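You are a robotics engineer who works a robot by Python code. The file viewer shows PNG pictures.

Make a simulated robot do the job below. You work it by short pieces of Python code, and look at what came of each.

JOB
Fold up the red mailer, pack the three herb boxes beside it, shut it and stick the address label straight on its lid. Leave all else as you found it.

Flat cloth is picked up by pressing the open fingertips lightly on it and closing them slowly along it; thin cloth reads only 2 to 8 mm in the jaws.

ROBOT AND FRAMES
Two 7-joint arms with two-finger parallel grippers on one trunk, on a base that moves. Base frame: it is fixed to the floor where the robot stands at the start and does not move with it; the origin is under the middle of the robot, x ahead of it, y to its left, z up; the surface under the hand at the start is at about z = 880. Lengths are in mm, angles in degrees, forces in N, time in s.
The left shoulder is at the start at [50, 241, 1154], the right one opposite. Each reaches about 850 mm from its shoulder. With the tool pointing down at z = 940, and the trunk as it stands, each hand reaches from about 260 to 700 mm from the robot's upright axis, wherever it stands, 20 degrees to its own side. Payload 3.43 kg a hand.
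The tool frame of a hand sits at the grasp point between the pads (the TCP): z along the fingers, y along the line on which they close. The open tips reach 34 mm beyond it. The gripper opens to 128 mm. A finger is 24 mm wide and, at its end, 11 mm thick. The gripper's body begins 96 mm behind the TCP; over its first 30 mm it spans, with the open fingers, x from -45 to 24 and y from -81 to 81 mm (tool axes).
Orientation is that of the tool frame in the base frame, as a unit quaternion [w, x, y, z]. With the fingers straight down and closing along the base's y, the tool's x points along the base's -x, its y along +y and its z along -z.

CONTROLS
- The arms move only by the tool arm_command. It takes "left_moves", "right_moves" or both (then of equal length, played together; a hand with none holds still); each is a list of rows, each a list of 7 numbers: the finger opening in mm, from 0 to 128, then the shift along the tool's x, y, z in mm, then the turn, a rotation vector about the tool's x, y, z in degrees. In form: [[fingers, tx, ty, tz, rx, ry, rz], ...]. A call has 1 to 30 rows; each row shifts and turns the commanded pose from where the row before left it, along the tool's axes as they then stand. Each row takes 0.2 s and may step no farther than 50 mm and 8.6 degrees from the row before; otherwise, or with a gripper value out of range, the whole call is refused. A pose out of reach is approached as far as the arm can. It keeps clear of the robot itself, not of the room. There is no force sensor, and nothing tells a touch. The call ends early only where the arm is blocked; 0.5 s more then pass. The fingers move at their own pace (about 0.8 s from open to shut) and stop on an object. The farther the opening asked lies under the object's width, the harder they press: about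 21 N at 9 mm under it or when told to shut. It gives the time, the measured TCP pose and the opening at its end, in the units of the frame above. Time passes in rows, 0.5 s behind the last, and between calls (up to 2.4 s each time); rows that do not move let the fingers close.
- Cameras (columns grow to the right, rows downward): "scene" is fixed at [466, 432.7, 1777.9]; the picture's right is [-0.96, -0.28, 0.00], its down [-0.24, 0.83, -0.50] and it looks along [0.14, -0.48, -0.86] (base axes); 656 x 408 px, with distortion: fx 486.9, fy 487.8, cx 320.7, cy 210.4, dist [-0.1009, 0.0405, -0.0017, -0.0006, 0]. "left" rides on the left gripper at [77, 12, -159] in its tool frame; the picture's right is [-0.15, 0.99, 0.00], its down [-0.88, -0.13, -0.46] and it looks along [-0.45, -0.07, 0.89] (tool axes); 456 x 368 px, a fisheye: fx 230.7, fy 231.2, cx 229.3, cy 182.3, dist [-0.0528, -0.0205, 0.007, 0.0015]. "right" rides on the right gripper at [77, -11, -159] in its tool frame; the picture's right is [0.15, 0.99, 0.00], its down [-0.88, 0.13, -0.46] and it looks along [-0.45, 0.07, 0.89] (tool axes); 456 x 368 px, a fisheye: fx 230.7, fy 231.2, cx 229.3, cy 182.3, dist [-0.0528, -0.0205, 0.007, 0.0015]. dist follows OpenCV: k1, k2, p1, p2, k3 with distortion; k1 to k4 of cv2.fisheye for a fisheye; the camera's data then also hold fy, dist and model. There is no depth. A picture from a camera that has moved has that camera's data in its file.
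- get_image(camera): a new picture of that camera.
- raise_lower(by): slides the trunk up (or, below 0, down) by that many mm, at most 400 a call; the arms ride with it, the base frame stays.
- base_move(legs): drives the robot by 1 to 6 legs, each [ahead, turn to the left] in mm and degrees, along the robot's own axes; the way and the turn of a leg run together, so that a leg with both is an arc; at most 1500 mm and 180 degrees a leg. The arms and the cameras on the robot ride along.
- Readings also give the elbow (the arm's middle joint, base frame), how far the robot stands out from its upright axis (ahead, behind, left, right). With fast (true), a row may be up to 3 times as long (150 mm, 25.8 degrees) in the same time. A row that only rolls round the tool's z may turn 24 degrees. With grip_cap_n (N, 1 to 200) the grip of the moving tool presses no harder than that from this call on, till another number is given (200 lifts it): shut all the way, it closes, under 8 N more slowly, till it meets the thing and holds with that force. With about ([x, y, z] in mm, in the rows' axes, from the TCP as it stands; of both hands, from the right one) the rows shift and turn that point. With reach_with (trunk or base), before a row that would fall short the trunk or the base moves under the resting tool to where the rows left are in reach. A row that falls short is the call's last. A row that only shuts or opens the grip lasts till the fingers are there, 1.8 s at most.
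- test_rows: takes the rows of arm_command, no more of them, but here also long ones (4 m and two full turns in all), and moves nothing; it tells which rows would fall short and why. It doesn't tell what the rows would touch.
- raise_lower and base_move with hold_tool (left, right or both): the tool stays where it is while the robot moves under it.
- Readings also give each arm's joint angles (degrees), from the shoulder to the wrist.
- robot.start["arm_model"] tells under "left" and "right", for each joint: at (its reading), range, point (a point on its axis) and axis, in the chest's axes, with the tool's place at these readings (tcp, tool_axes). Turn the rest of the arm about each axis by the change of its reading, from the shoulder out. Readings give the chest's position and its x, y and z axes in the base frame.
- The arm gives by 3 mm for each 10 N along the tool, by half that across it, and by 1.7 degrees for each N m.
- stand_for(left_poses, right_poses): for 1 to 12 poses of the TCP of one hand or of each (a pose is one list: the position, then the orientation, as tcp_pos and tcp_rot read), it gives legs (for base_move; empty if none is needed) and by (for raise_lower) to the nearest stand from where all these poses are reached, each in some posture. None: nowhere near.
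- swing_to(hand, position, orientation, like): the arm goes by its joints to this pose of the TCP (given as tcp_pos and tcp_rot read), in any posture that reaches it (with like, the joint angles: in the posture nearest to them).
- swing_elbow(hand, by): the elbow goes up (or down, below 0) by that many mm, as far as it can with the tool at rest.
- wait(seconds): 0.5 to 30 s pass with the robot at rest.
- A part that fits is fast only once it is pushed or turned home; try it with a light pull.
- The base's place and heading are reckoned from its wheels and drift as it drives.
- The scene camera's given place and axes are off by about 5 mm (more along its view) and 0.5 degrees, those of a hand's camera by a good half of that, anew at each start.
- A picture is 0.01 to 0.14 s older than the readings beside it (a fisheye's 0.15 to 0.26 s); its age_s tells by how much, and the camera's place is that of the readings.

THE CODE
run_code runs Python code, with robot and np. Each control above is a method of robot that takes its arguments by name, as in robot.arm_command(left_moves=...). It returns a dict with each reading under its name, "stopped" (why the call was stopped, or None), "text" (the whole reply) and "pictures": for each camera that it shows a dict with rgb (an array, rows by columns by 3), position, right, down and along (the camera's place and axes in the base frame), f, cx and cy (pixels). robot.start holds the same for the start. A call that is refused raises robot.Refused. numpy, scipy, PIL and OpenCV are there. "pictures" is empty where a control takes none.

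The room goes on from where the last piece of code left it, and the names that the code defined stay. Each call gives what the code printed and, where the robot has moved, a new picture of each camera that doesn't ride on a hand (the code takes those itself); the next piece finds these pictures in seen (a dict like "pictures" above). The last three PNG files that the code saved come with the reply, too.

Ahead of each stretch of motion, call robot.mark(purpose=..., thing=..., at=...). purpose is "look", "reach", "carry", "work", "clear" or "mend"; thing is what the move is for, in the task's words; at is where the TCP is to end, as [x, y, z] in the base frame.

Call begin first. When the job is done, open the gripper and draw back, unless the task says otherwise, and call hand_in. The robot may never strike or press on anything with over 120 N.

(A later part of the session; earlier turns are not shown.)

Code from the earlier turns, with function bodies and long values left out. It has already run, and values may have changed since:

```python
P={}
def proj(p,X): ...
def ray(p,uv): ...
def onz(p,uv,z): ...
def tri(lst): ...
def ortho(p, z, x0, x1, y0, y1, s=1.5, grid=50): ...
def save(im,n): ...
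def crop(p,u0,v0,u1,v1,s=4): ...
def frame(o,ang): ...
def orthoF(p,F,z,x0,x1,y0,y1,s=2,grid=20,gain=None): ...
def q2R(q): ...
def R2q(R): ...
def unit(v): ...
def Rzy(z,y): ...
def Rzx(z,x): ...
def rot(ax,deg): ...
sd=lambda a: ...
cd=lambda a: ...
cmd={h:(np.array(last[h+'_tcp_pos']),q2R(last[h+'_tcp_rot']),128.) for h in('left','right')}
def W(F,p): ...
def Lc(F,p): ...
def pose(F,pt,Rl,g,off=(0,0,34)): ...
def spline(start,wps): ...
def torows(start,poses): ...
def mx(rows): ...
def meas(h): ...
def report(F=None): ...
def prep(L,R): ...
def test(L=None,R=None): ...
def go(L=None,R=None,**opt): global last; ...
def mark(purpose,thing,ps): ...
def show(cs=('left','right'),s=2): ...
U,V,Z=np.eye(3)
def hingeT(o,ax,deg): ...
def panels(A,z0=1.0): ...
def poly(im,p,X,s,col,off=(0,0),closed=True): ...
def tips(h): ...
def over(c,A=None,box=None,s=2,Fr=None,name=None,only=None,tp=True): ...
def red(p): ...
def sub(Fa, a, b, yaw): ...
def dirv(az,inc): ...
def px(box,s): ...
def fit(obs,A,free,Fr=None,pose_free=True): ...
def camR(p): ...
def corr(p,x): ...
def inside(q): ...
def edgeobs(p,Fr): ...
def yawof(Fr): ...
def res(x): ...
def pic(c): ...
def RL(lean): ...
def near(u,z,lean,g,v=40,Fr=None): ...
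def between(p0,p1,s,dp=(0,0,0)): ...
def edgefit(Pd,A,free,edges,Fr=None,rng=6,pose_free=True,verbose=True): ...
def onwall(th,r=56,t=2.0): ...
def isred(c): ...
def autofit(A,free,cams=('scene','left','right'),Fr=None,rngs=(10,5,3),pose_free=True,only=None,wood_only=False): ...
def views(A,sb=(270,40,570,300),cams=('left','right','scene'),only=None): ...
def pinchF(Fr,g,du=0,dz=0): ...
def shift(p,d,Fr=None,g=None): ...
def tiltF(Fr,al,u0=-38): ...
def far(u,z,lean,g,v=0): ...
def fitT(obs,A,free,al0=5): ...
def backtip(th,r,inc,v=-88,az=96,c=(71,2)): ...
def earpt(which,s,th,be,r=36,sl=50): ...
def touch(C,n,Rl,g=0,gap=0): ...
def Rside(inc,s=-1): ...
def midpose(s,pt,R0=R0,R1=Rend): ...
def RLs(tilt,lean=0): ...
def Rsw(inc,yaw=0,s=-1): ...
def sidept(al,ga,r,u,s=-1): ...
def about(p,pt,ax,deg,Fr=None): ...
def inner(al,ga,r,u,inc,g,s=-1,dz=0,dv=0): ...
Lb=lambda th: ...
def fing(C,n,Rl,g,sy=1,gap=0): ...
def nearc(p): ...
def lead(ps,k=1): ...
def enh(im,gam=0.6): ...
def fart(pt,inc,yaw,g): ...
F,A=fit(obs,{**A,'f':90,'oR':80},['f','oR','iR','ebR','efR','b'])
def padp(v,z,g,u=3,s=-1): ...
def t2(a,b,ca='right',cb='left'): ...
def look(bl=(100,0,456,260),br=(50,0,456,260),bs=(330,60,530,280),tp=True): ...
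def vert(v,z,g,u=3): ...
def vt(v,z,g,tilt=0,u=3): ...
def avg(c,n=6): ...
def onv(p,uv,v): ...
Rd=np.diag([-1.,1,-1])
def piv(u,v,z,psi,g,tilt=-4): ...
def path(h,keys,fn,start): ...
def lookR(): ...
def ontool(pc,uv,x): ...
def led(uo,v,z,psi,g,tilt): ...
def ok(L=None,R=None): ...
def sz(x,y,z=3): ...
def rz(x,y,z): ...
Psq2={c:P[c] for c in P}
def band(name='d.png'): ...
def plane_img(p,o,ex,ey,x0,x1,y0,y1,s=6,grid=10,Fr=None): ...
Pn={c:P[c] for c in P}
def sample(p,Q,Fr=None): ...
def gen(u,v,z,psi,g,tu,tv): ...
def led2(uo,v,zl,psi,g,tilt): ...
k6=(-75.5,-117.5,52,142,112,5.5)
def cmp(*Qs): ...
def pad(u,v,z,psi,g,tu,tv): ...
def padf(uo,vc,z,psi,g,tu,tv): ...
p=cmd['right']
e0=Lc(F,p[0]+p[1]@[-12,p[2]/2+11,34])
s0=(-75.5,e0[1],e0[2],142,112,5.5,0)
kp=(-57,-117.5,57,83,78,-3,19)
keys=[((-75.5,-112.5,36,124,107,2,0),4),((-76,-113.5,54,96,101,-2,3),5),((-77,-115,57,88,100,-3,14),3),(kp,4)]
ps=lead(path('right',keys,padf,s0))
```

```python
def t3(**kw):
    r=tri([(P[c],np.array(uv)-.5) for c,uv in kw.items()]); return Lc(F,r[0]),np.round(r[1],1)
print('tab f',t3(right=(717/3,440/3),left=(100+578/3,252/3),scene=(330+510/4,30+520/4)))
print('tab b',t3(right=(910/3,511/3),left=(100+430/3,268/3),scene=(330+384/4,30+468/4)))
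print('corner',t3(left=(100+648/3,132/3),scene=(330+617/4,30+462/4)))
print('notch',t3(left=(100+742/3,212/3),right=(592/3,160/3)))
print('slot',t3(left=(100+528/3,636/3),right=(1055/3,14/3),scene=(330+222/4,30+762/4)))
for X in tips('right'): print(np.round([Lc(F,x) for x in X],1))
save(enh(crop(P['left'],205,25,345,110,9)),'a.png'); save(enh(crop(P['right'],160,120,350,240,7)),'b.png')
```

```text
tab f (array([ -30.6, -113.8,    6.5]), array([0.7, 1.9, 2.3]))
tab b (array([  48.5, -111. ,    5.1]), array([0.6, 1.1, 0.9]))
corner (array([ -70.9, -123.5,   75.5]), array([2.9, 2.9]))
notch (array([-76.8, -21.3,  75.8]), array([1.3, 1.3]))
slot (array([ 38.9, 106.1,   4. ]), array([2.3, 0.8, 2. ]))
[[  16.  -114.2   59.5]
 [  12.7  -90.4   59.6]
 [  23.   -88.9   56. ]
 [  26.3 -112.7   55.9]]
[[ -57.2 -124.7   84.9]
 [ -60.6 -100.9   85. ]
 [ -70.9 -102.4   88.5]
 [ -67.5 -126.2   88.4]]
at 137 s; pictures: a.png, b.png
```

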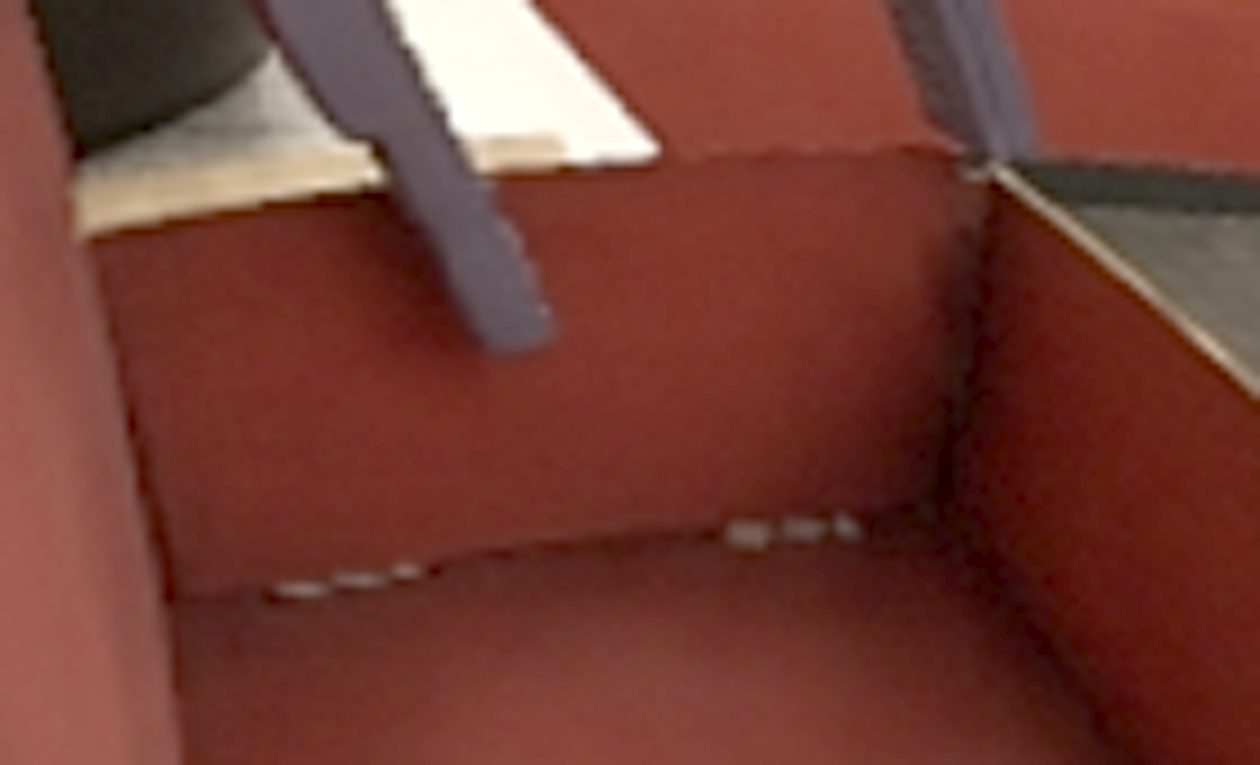

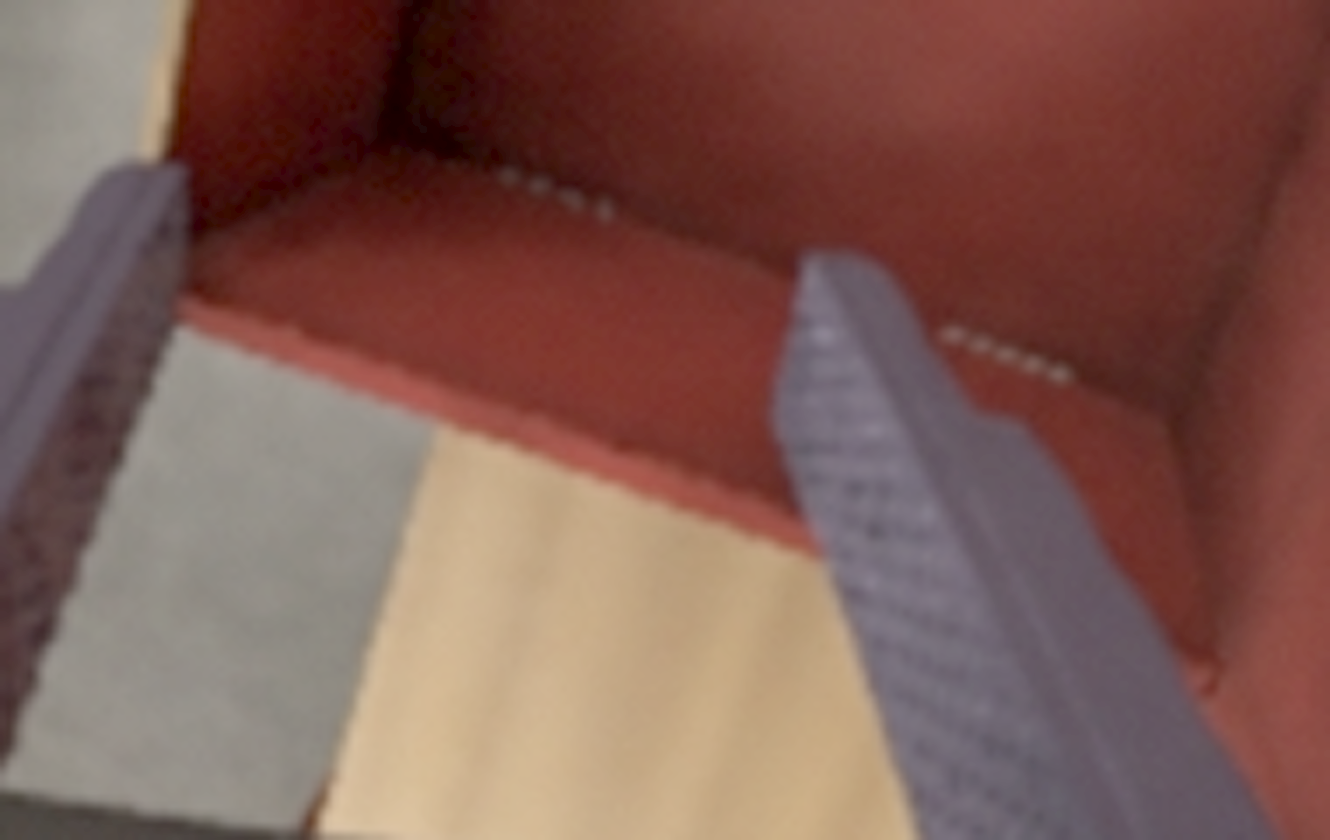

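```python
u0=kp[0]+78*sd(83)*cd(19); ka=(u0,-117.5,57,83,78,-3,19)
kb=(u0,-118,28,83,66,-3,19)
ps=path('right',[((u0,-117.5,57,83,67,-3,20.5),3),(kb,8)],pad,ka); ps=lead(ps,2)+[ps[-1]]
if ok(R=ps):
    mark('work','top of the right side wall of the red mailer',ps); go(R=ps); report(F)
def lookB():
    for c in ('left','right','scene'): avg(c,3)
    for X in tips('right'): print(np.round([Lc(F,x) for x in X],1).tolist())
    save(enh(crop(P['left'],205,25,345,110,9)),'a.png'); save(enh(crop(P['right'],160,120,350,240,7)),'b.png'); over('scene',None,s=4,box=(330,30,560,280),name='c.png')
lookB()
```

```text
12 {'right_moves': (5.5, 0.7)} every row is in reach
left tip [74.4 68.3 35. ] err [ 1.  -1.1  4.2] rot err [ 0.4 -0.1  1.7] g 3.3 q [56.9, 11.2, -53.6, 64.1, -72.4, 70.8, -71.3] elb [312.5, 283.5, 999.8]
right tip [ -20.2 -105.6   62.5] err [-2.4  4.8 23.2] rot err [-0.3  2.6  0.3] g 70.3 q [113.4, 52.8, -115.1, 101.2, -60.6, 95.7, -39.2] elb [239.6, -479.0, 1229.3]
t 139.2 stopped None chest [-2.8, 2.1, 1158.3]
[[13.8, -113.1, 49.6], [10.5, -89.3, 49.4], [20.6, -87.9, 45.3], [23.9, -111.7, 45.5]]
[[-50.8, -121.9, 75.7], [-54.1, -98.1, 75.5], [-64.3, -99.5, 79.6], [-60.9, -123.3, 79.8]]
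at 139 s; pictures: scene, a.png, b.png, c.png
```

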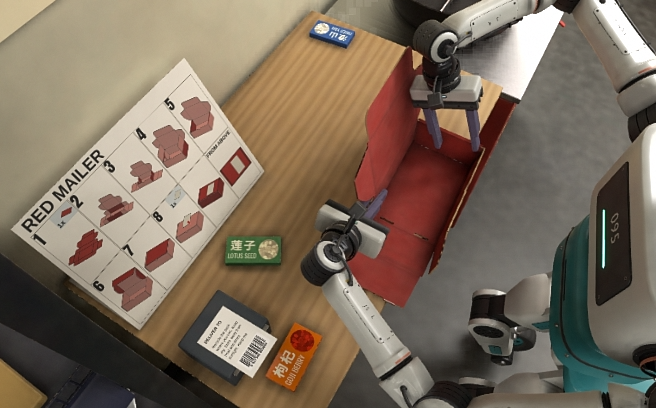

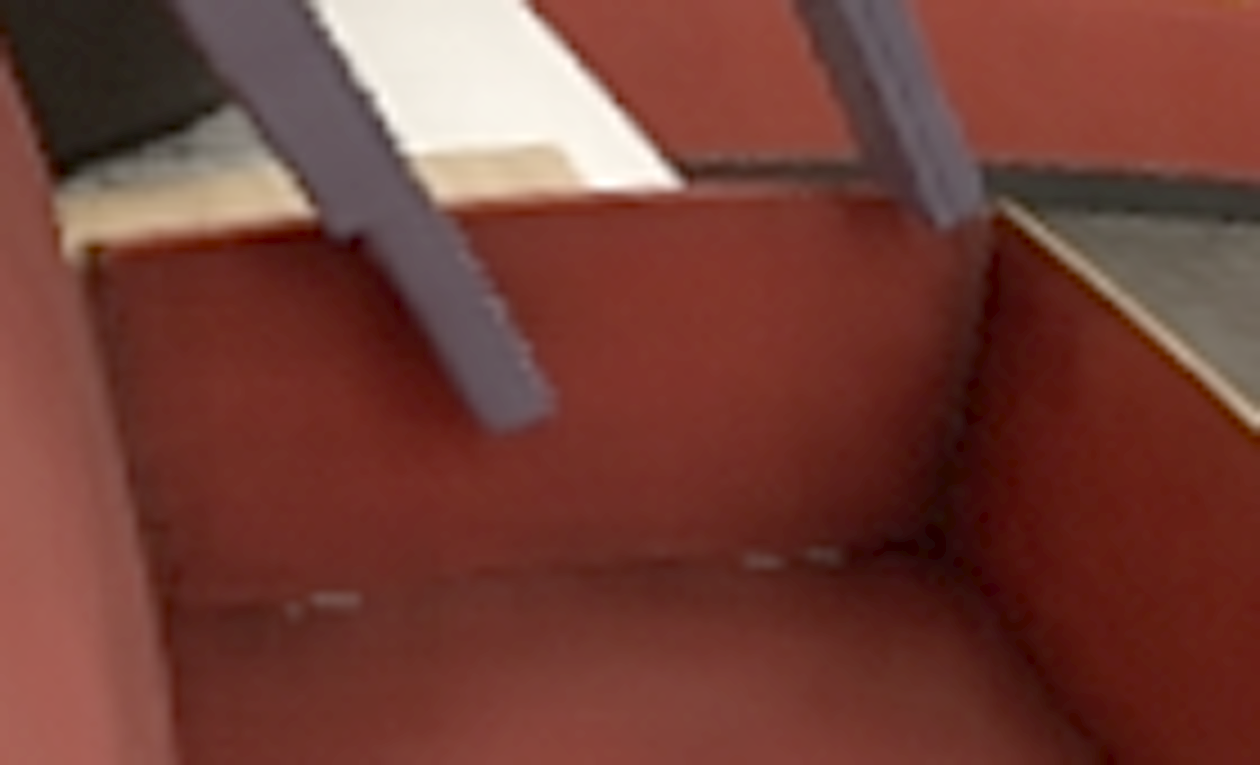

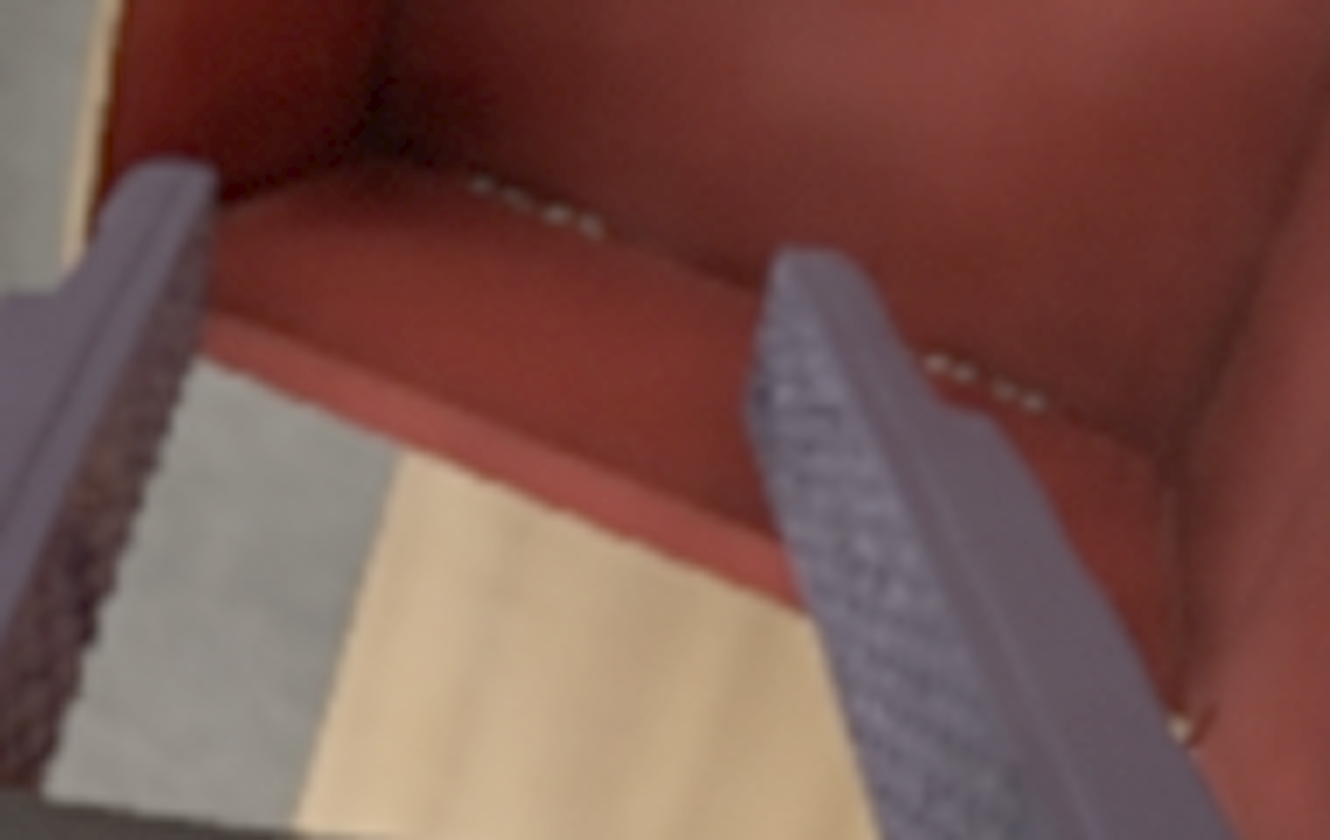

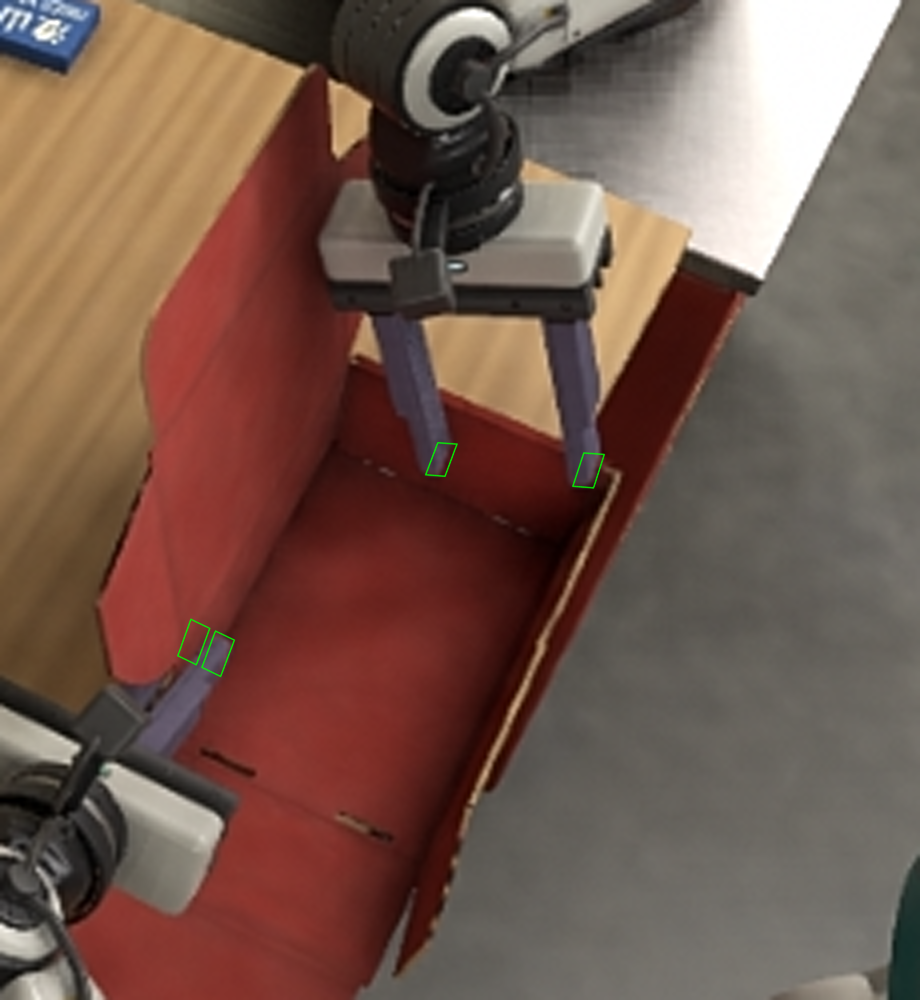

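```python
Pd={c:P[c] for c in P}
p=cmd['right']; bp=Lc(F,p[0]+p[1]@[0,-p[2]/2,34])
q=shift(about(p,bp,Z,7),(0,4,17))
ps=spline(p,[(q,5)])
if ok(R=ps):
    mark('work','right side wall of the red mailer',ps); go(R=ps); report(F)
lookB()
```

```text
5 {'right_moves': (5.7, 2.1)} every row is in reach
left tip [74.2 68.8 32.1] err [ 0.9 -0.6  1.2] rot err [0.3 0.2 1.5] g 3.8 q [56.9, 11.2, -53.6, 64.0, -72.2, 71.1, -71.4] elb [314.2, 286.2, 1000.4]
right tip [ -20.3 -101.4   63.6] err [-2.6  1.1  7.6] rot err [-0.2  1.2 -0.2] g 67.9 q [113.7, 51.7, -114.1, 103.3, -62.1, 96.1, -42.3] elb [242.0, -472.1, 1234.2]
t 140.9 stopped None chest [-1.7, 0.2, 1158.0]
[[13.5, -105.2, 51.9], [7.5, -82.0, 51.7], [17.5, -79.4, 47.8], [23.5, -102.7, 48.0]]
[[-48.1, -120.9, 75.6], [-54.1, -97.7, 75.4], [-64.1, -100.2, 79.3], [-58.1, -123.4, 79.5]]
at 141 s; pictures: scene, a.png, b.png, c.png
```

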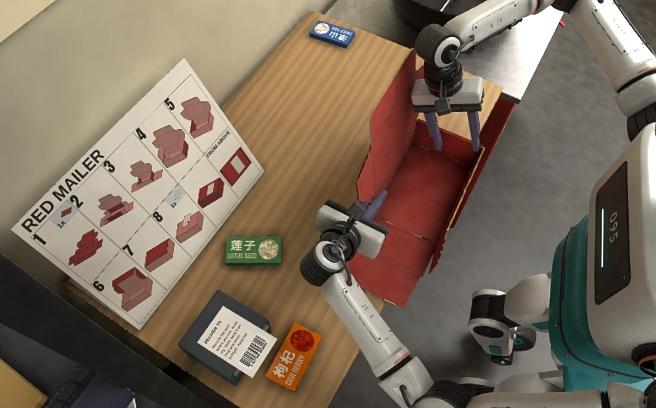

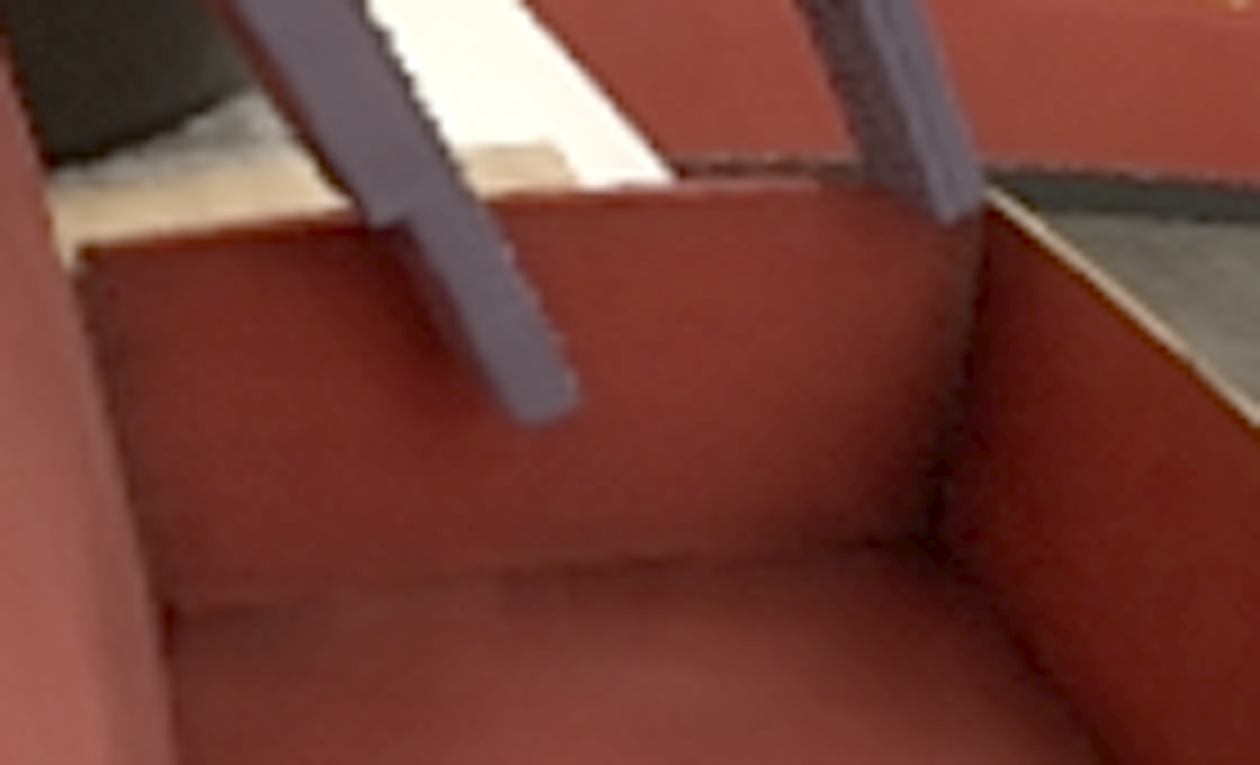

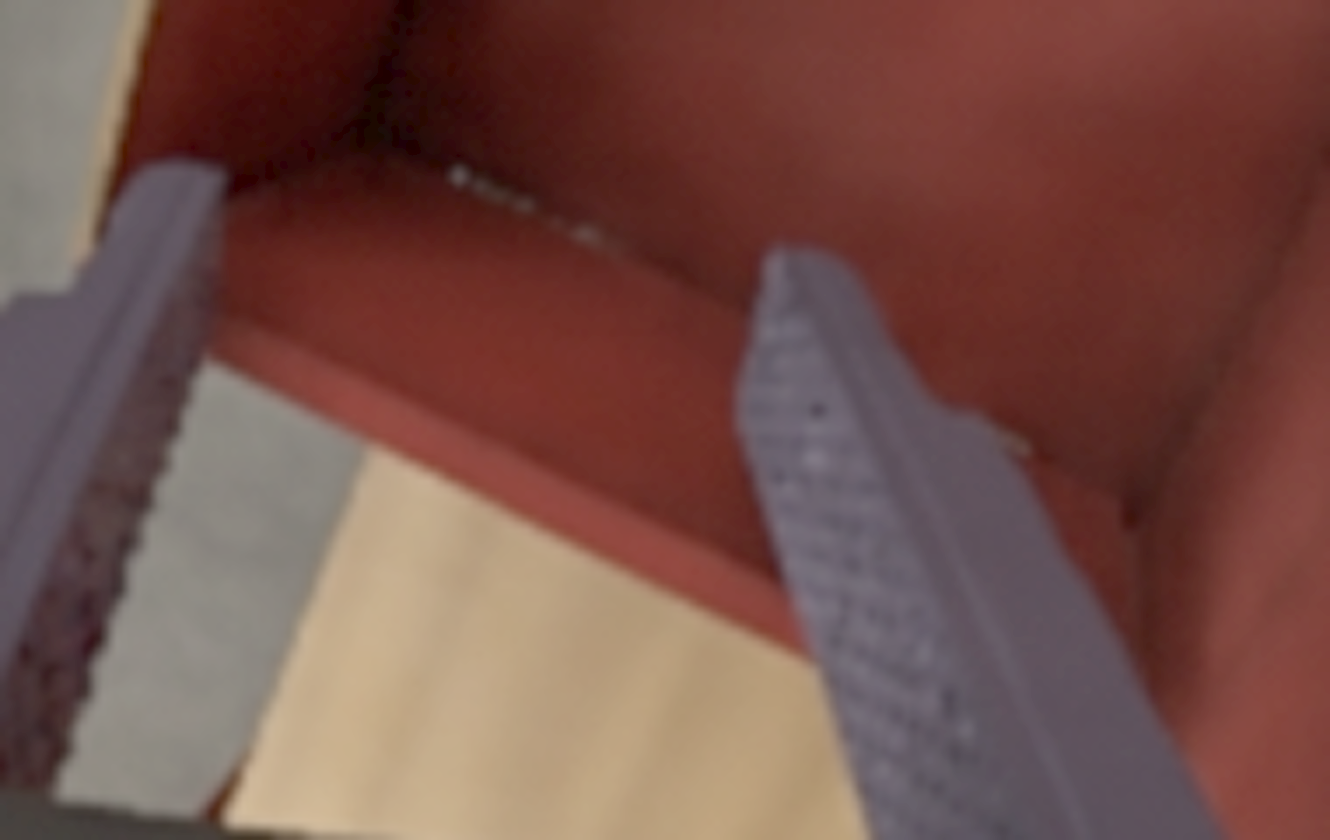

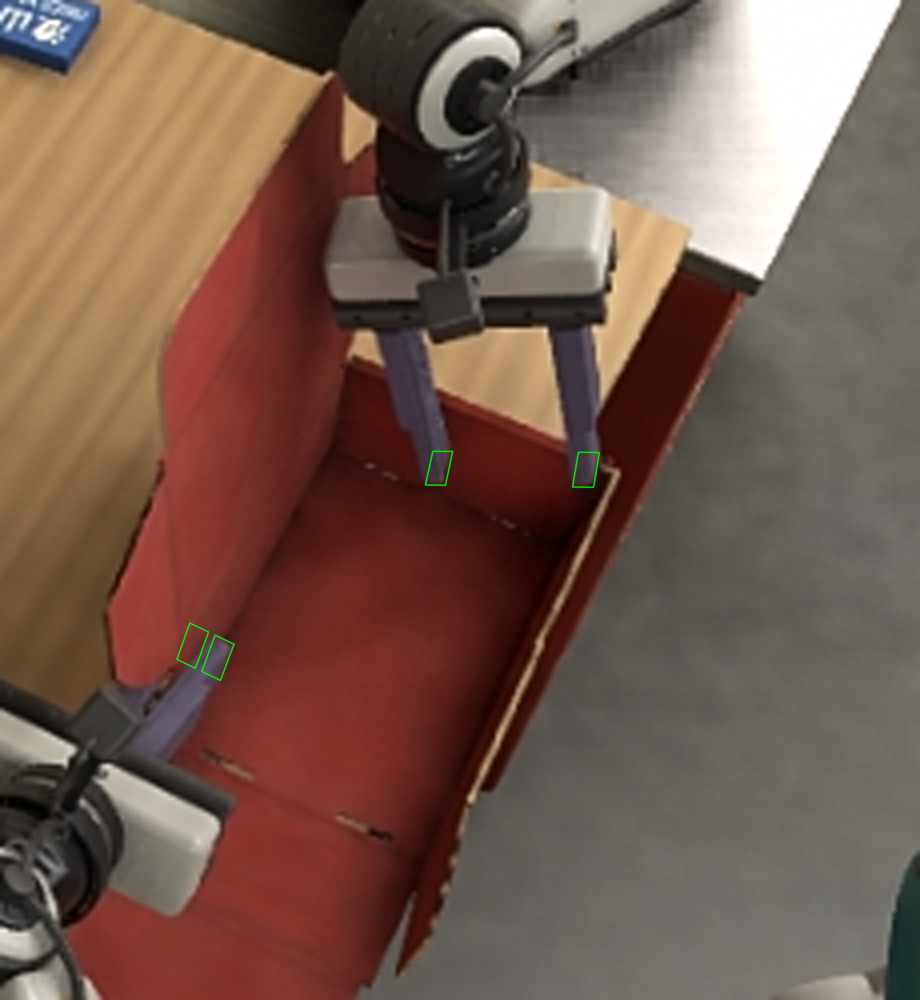

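```python
p=cmd['right']; e=Lc(F,p[0]+p[1]@[-12,p[2]/2,34]); print(e)
q=pad(e[0]-3,-102,57,73,66,-2,21)
ps=spline(p,[(q,4)])
if ok(R=ps):
    mark('clear','right side wall of the red mailer',ps); go(R=ps); report(F)
lookB()
```

```text
[  16.2 -106.2   45. ]
4 {'right_moves': (4.6, 1.9)} every row is in reach
left tip [73.1 69.2 32.5] err [ 0.5 -0.2  1.5] rot err [0.1 0.5 0.5] g 3.4 q [57.2, 10.8, -53.4, 62.6, -71.5, 72.4, -72.5] elb [315.2, 281.0, 1001.1]
right tip [-19.8 -99.1  69. ] err [-0.2  1.1 -0.5] rot err [-0.1 -0.1 -0.1] g 66.0 q [113.3, 53.7, -112.5, 102.6, -60.3, 96.1, -47.1] elb [236.5, -482.0, 1232.1]
t 142.3 stopped None chest [0.8, 0.3, 1157.5]
[[13.0, -101.0, 56.5], [6.2, -78.1, 58.2], [16.0, -74.9, 54.3], [22.8, -97.8, 52.6]]
[[-45.7, -120.2, 79.7], [-52.5, -97.2, 81.4], [-62.3, -100.4, 85.3], [-55.5, -123.3, 83.6]]
at 142 s; pictures: scene, a.png, b.png, c.png
```

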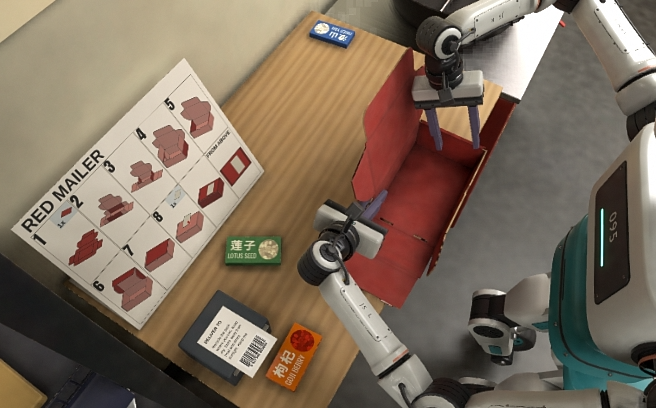

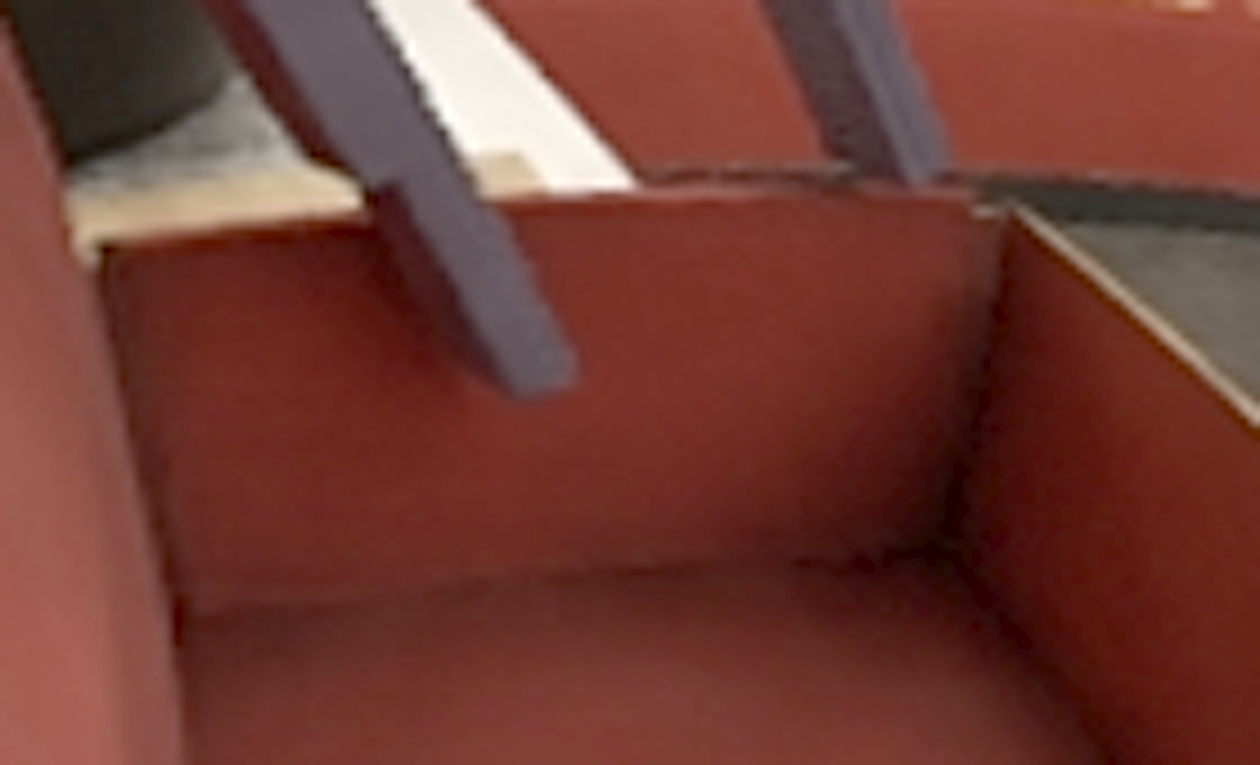

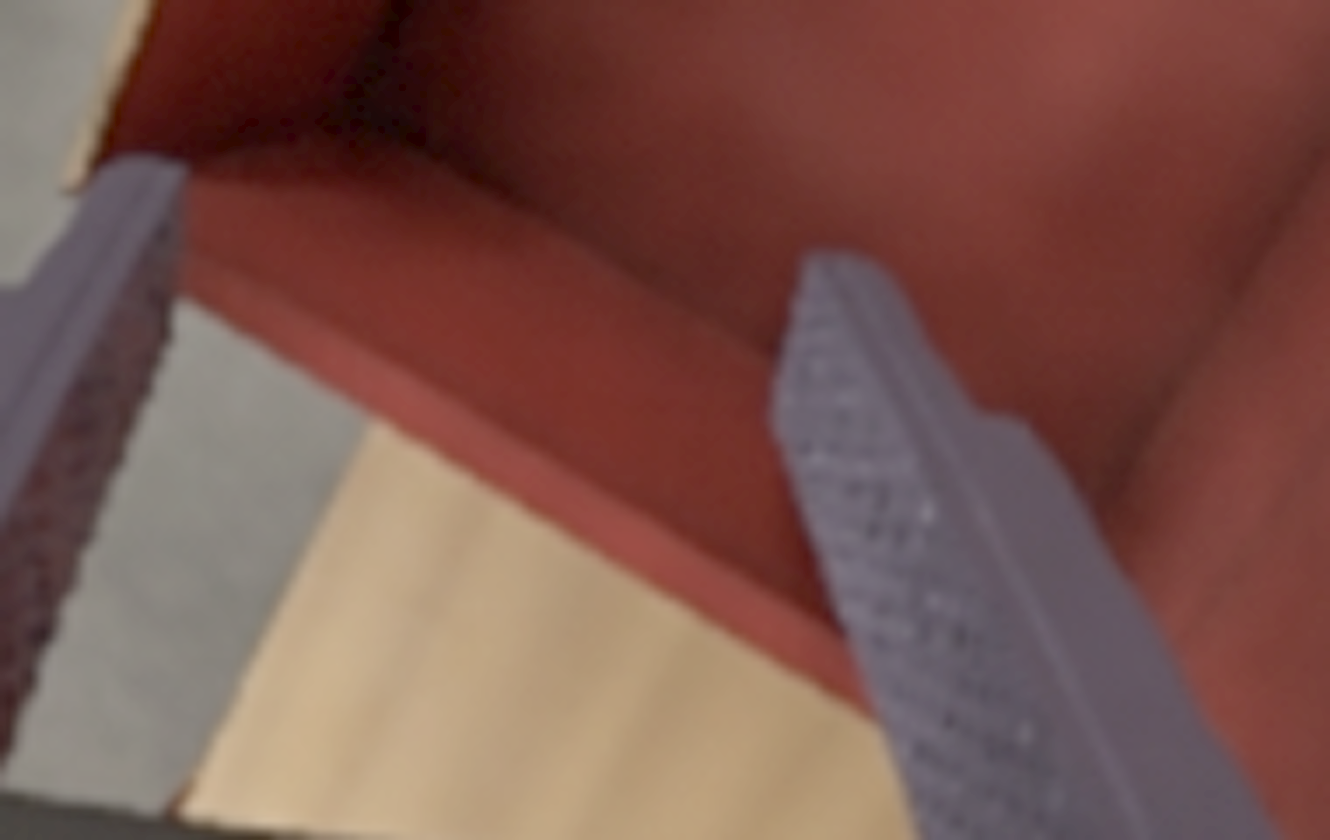

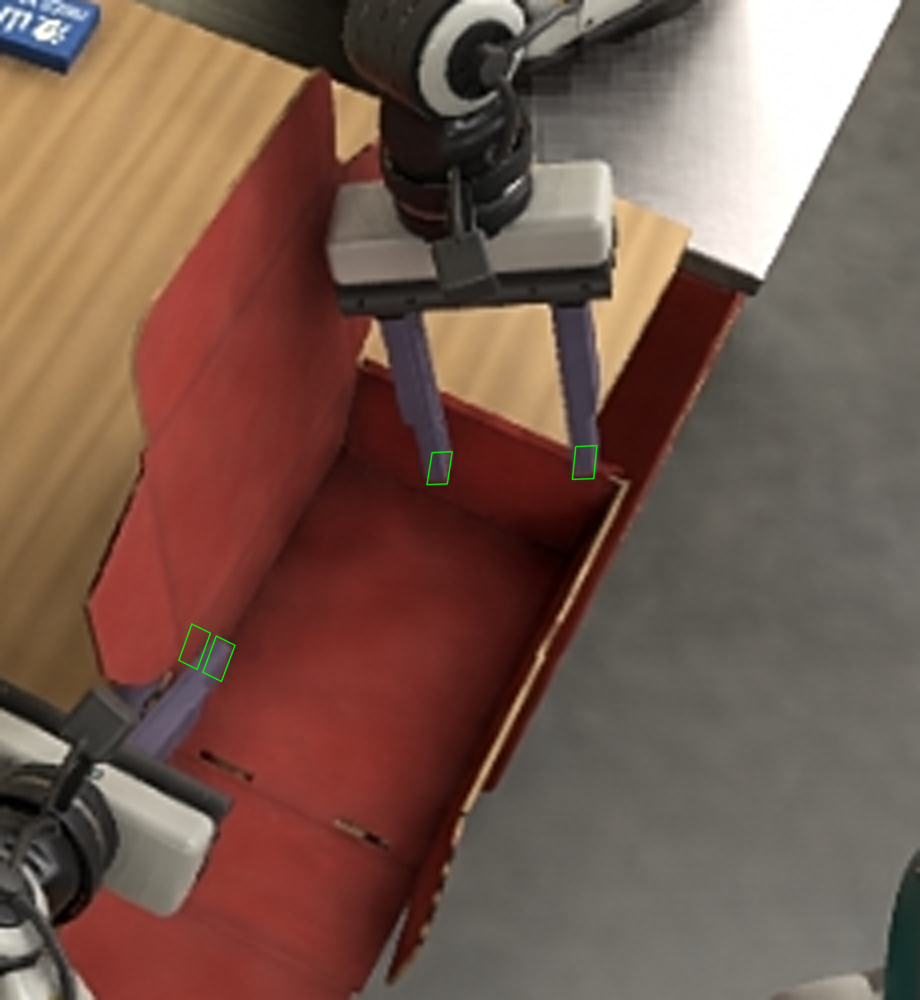

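```python
def cen(u,v,z,psi,g,tu,tv): return pose(F,[u,v,z],rot(V,tv)@rot(U,tu)@rot(Z,-psi)@Rd,g)
p=cmd['right']; c0=Lc(F,p[0]+p[1]@[0,0,34]); s0=(*c0,73,66,-2,21)
kA=(0,-25,-3,0,0,22,0)
ps=path('right',[((-16,-78,72,58,40,3,13),3),((-6,-45,45,25,6,14,2),5),((0,-27,12,2,0,21,0),4),(kA,4)],cen,s0); ps=lead(ps)
for q in ps:
    g=q[2]; B=np.array([Lc(F,q[0]+q[1]@[x,-g/2-y,34]) for x in(12,-12) for y in (0,11)]); print(B[:,1].min().round(),B[:,2].min().round(),end=' | ')
if ok(R=ps):
    mark('reach','floor of the red mailer, to hold it',ps); go(R=ps); report(F)
A.update(oR=90,iR=180,efR=90,ebR=90,b=90,f=87)
for c in ('left','right','scene'): avg(c,2)
over('left',A,s=3,name='a.png'); over('right',A,s=3,name='b.png'); over('scene',A,s=4,box=(270,40,570,330),name='c.png')
```

```text
-119.0 77.0 | -111.0 75.0 | -102.0 73.0 | -94.0 69.0 | -86.0 64.0 | -77.0 56.0 | -69.0 48.0 | -61.0 41.0 | -54.0 33.0 | -46.0 24.0 | -41.0 15.0 | -38.0 8.0 | -37.0 3.0 | -36.0 -2.0 | -35.0 -6.0 | -35.0 -7.0 | 16 {'right_moves': (10.7, 8.1)} every row is in reach
left tip [71.8 68.5 30.7] err [-0.8 -1.  -0.2] rot err [0.3 0.  0.3] g 2.7 q [57.2, 10.7, -53.5, 62.3, -71.6, 72.6, -73.2] elb [315.2, 281.0, 1001.1]
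right tip [ -0.7 -24.4   3.4] err [-0.9  0.7  6.4] rot err [-0.1 -0.3 -0.3] g 0.0 q [102.2, 68.1, -108.7, 122.2, -81.2, 61.0, -114.6] elb [181.0, -522.0, 1179.0]
t 145.7 stopped None chest [-1.4, -0.3, 1157.0]
at 146 s; pictures: scene, a.png, b.png, c.png
```

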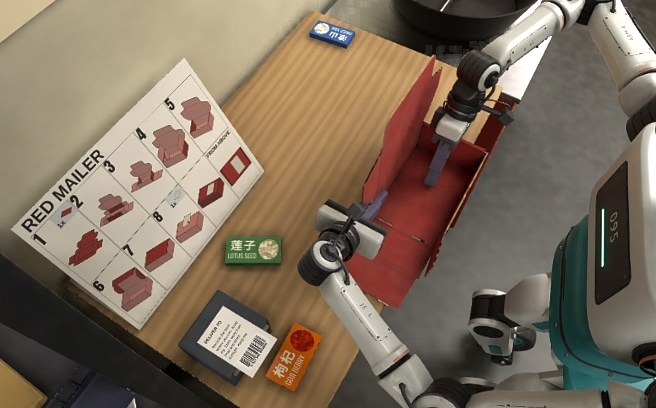

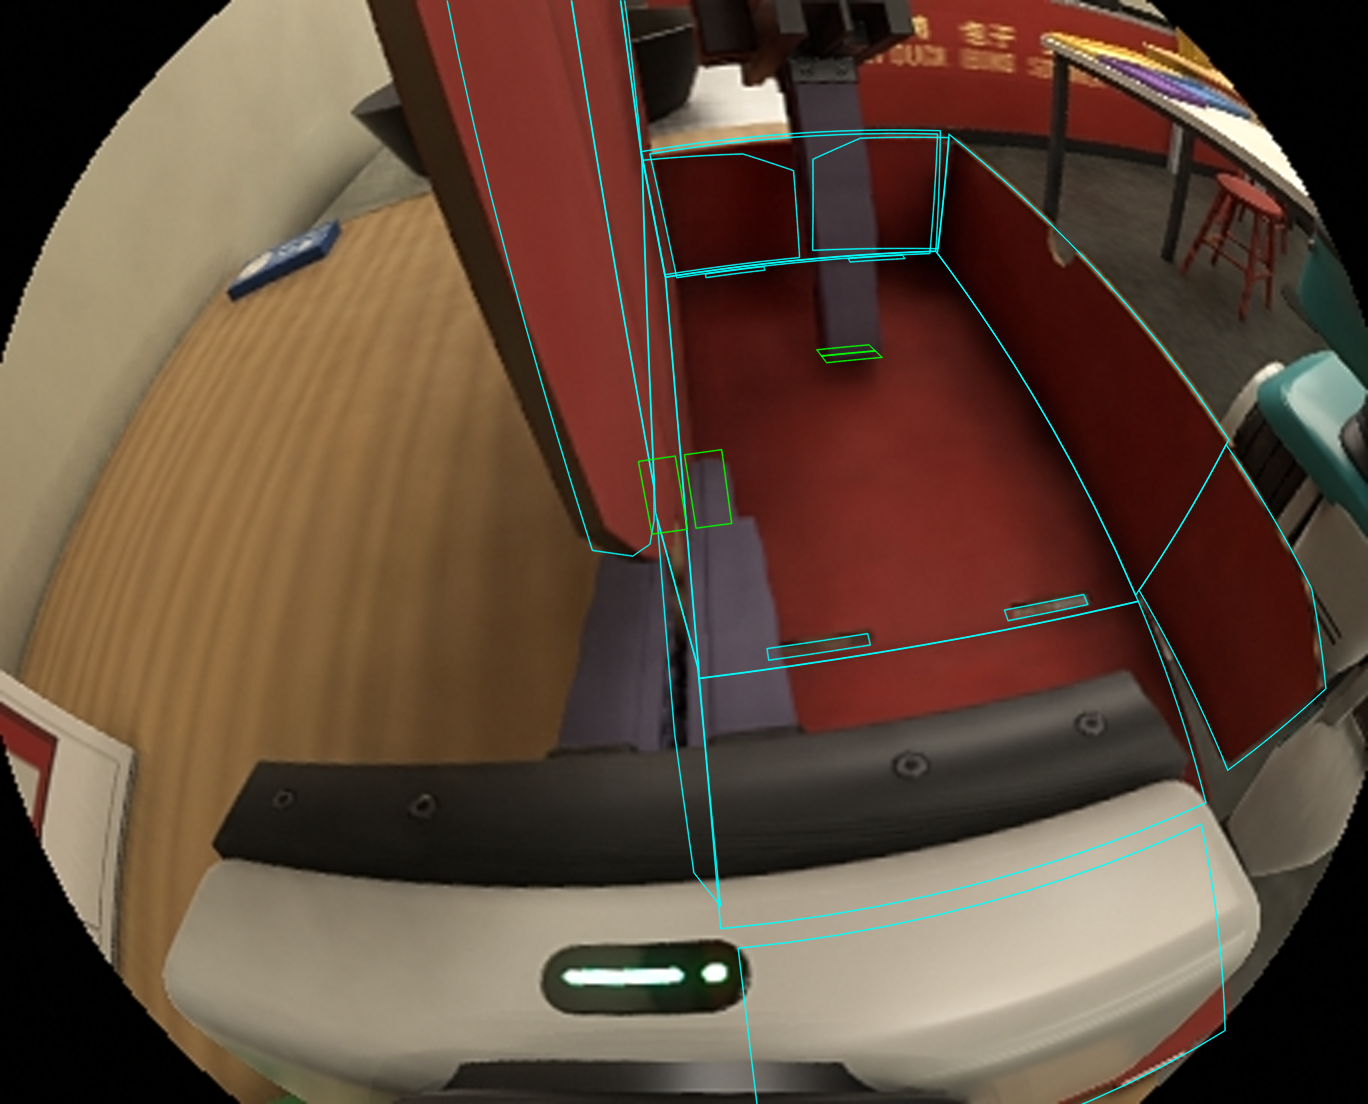

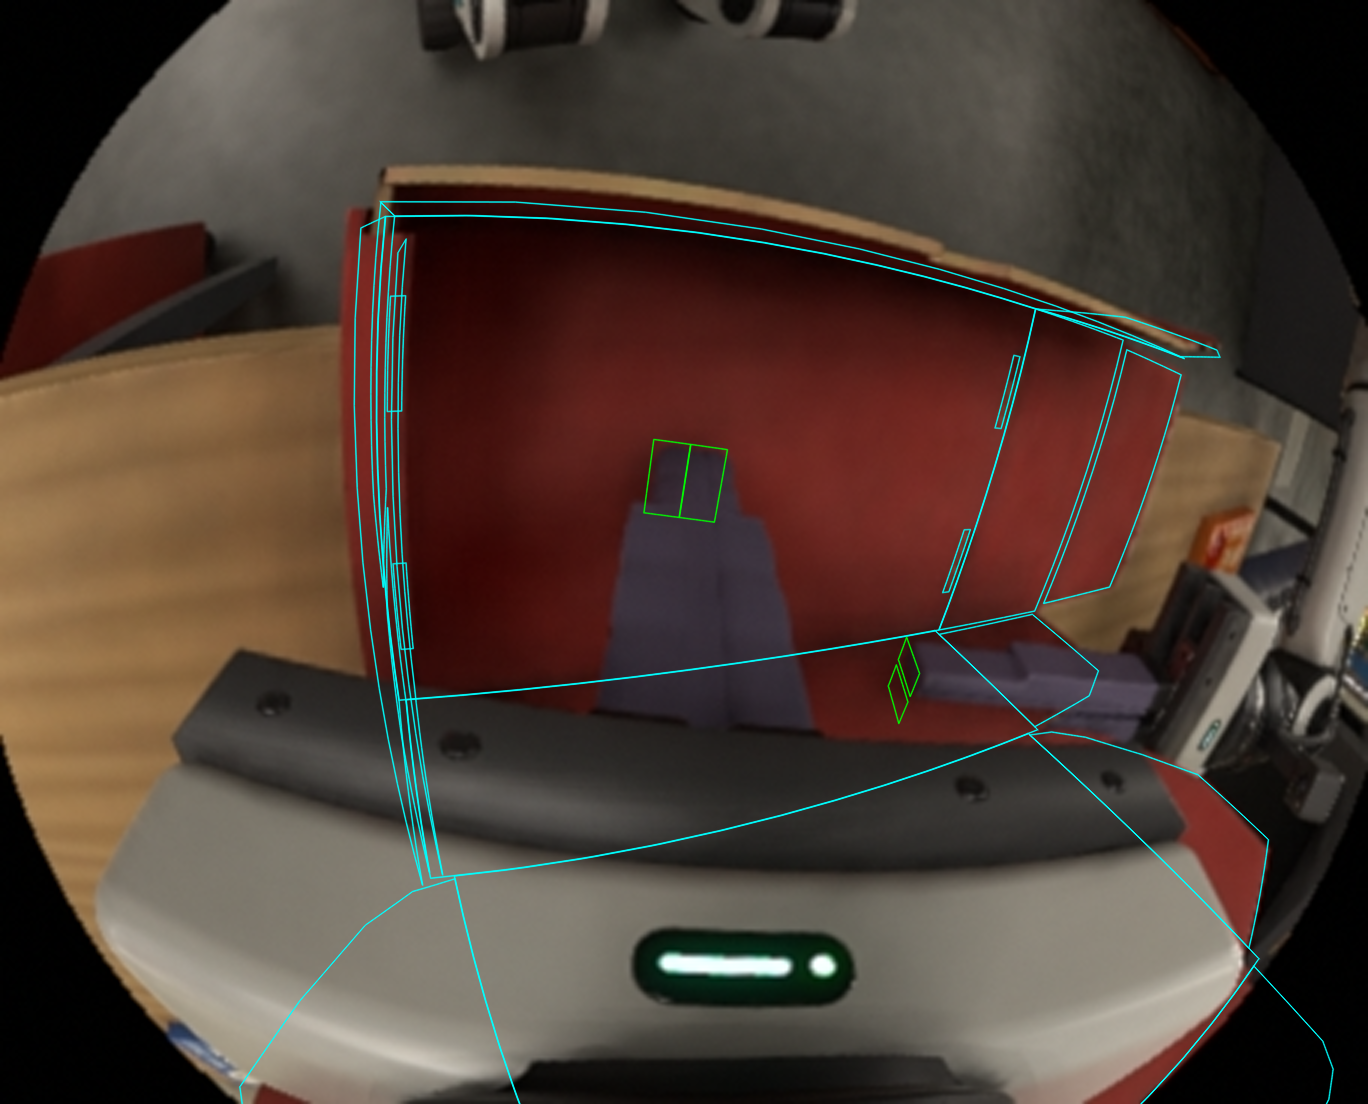

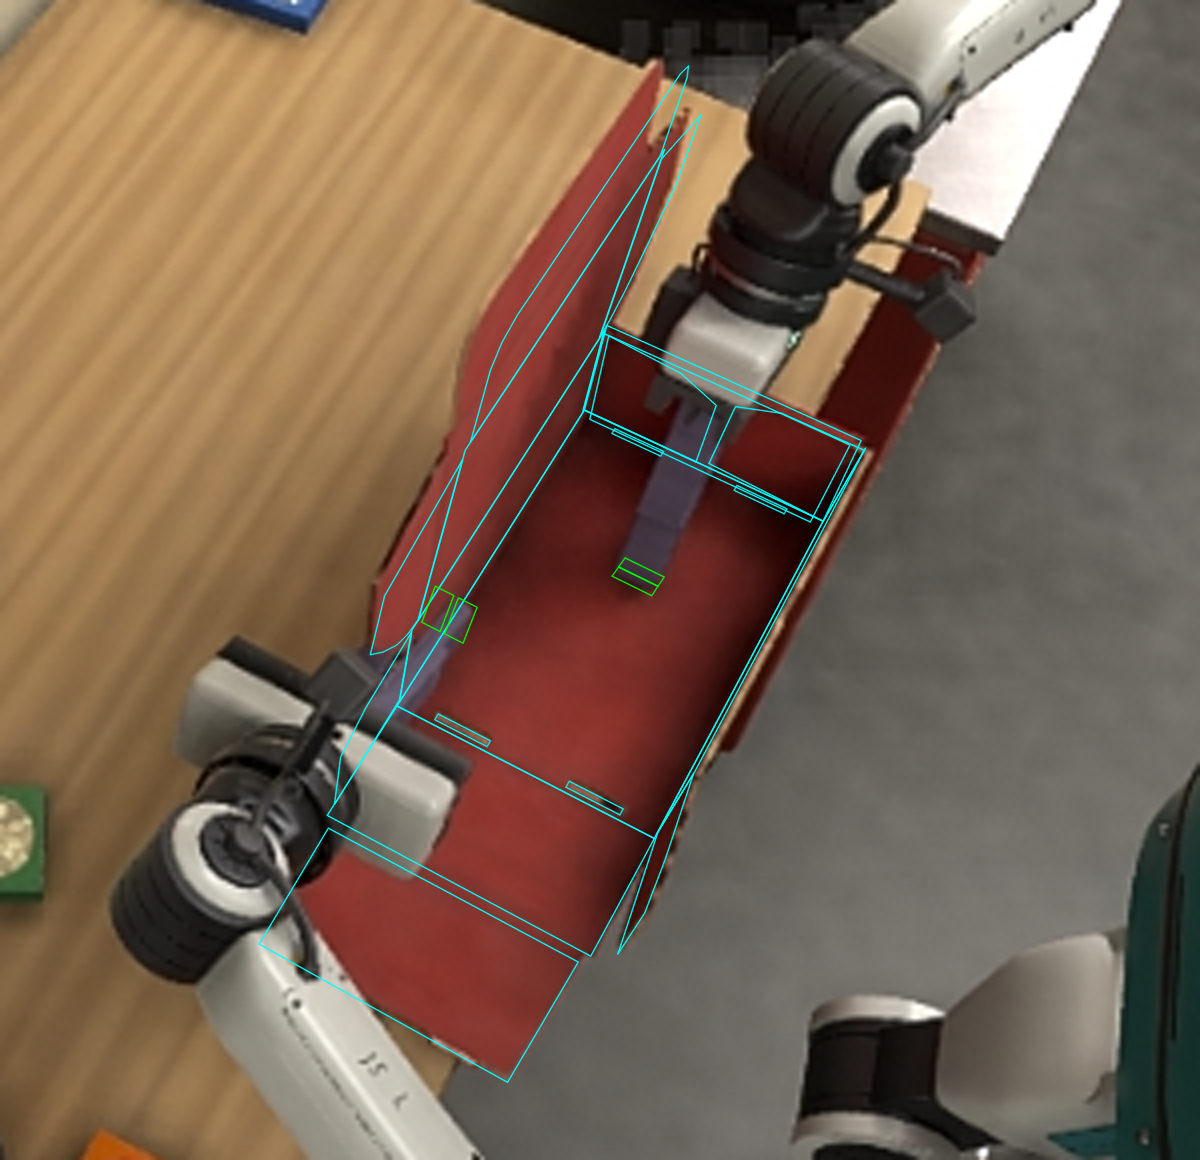

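```python
RLe=RLs(65)
def earL(which,th,be,g=24,sl=52,gap=1.3,r=36):
    C,n=earpt(which,1,th,be,r,sl); return fing(C,n,RLe,g,-1 if which=='b' else 1,gap)
p=cmd['left']
w=[(shift(p,(1,6,0),g=24),2),(earL('b',86,0,gap=9),5),(earL('b',86,22),2),(earL('b',86,55),2),(earL('b',86,90),2),(earL('b',86,120),2),(earL('b',86,140),3)]
Ls=lead(spline(p,w))
Rs=spline(cmd['right'],[(cen(0,-25,-6.5,0,0,22,0),3)]); Rs=Rs+[Rs[-1]]*(len(Ls)-3)
print([Lc(F,q[0]+q[1][:,2]*34).round().tolist() for q in Ls])
if ok(L=Ls,R=Rs):
    mark('work','back left ear of the red mailer',Ls); go(L=Ls,R=Rs); report(F)
A.update(b=86,f=85,ebL=140)
for c in ('left','right','scene'): avg(c,2)
over('left',A,s=3,box=(0,0,456,260),name='a.png',only=['ebL','efL','back','front','base']); over('right',A,s=4,box=(200,60,456,280),name='b.png',only=['ebL','efL','back','front','base']); over('scene',None,s=4,box=(300,100,520,330),name='c.png')
```

```text
[[73.0, 71.0, 31.0], [73.0, 75.0, 31.0], [74.0, 87.0, 31.0], [75.0, 108.0, 32.0], [76.0, 132.0, 34.0], [77.0, 153.0, 35.0], [76.0, 164.0, 36.0], [66.0, 167.0, 37.0], [50.0, 164.0, 38.0], [36.0, 159.0, 39.0], [23.0, 150.0, 40.0], [13.0, 136.0, 40.0], [8.0, 120.0, 41.0], [9.0, 106.0, 41.0], [11.0, 94.0, 41.0], [14.0, 87.0, 40.0], [18.0, 81.0, 40.0], [20.0, 78.0, 40.0]]
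18 {'left_moves': (24.1, 0.2), 'right_moves': (1.7, 0.0)} every row is in reach
left tip [18.9 78.  41.8] err [-0.6 -0.5  1.8] rot err [ 0.1 -0.1 -0.5] g 23.5 q [52.0, 19.7, -53.4, 80.9, -72.2, 69.3, -65.0] elb [290.2, 332.3, 982.0]
right tip [ -2.  -24.7   4.6] err [-2.3  0.3 11.1] rot err [ 0.1 -0.5 -0.1] g 0.0 q [102.0, 68.1, -108.7, 122.2, -81.4, 60.9, -114.8] elb [181.0, -522.2, 1176.4]
t 150.4 stopped None chest [-1.4, -0.6, 1157.7]
at 150 s; pictures: scene, a.png, b.png, c.png
```

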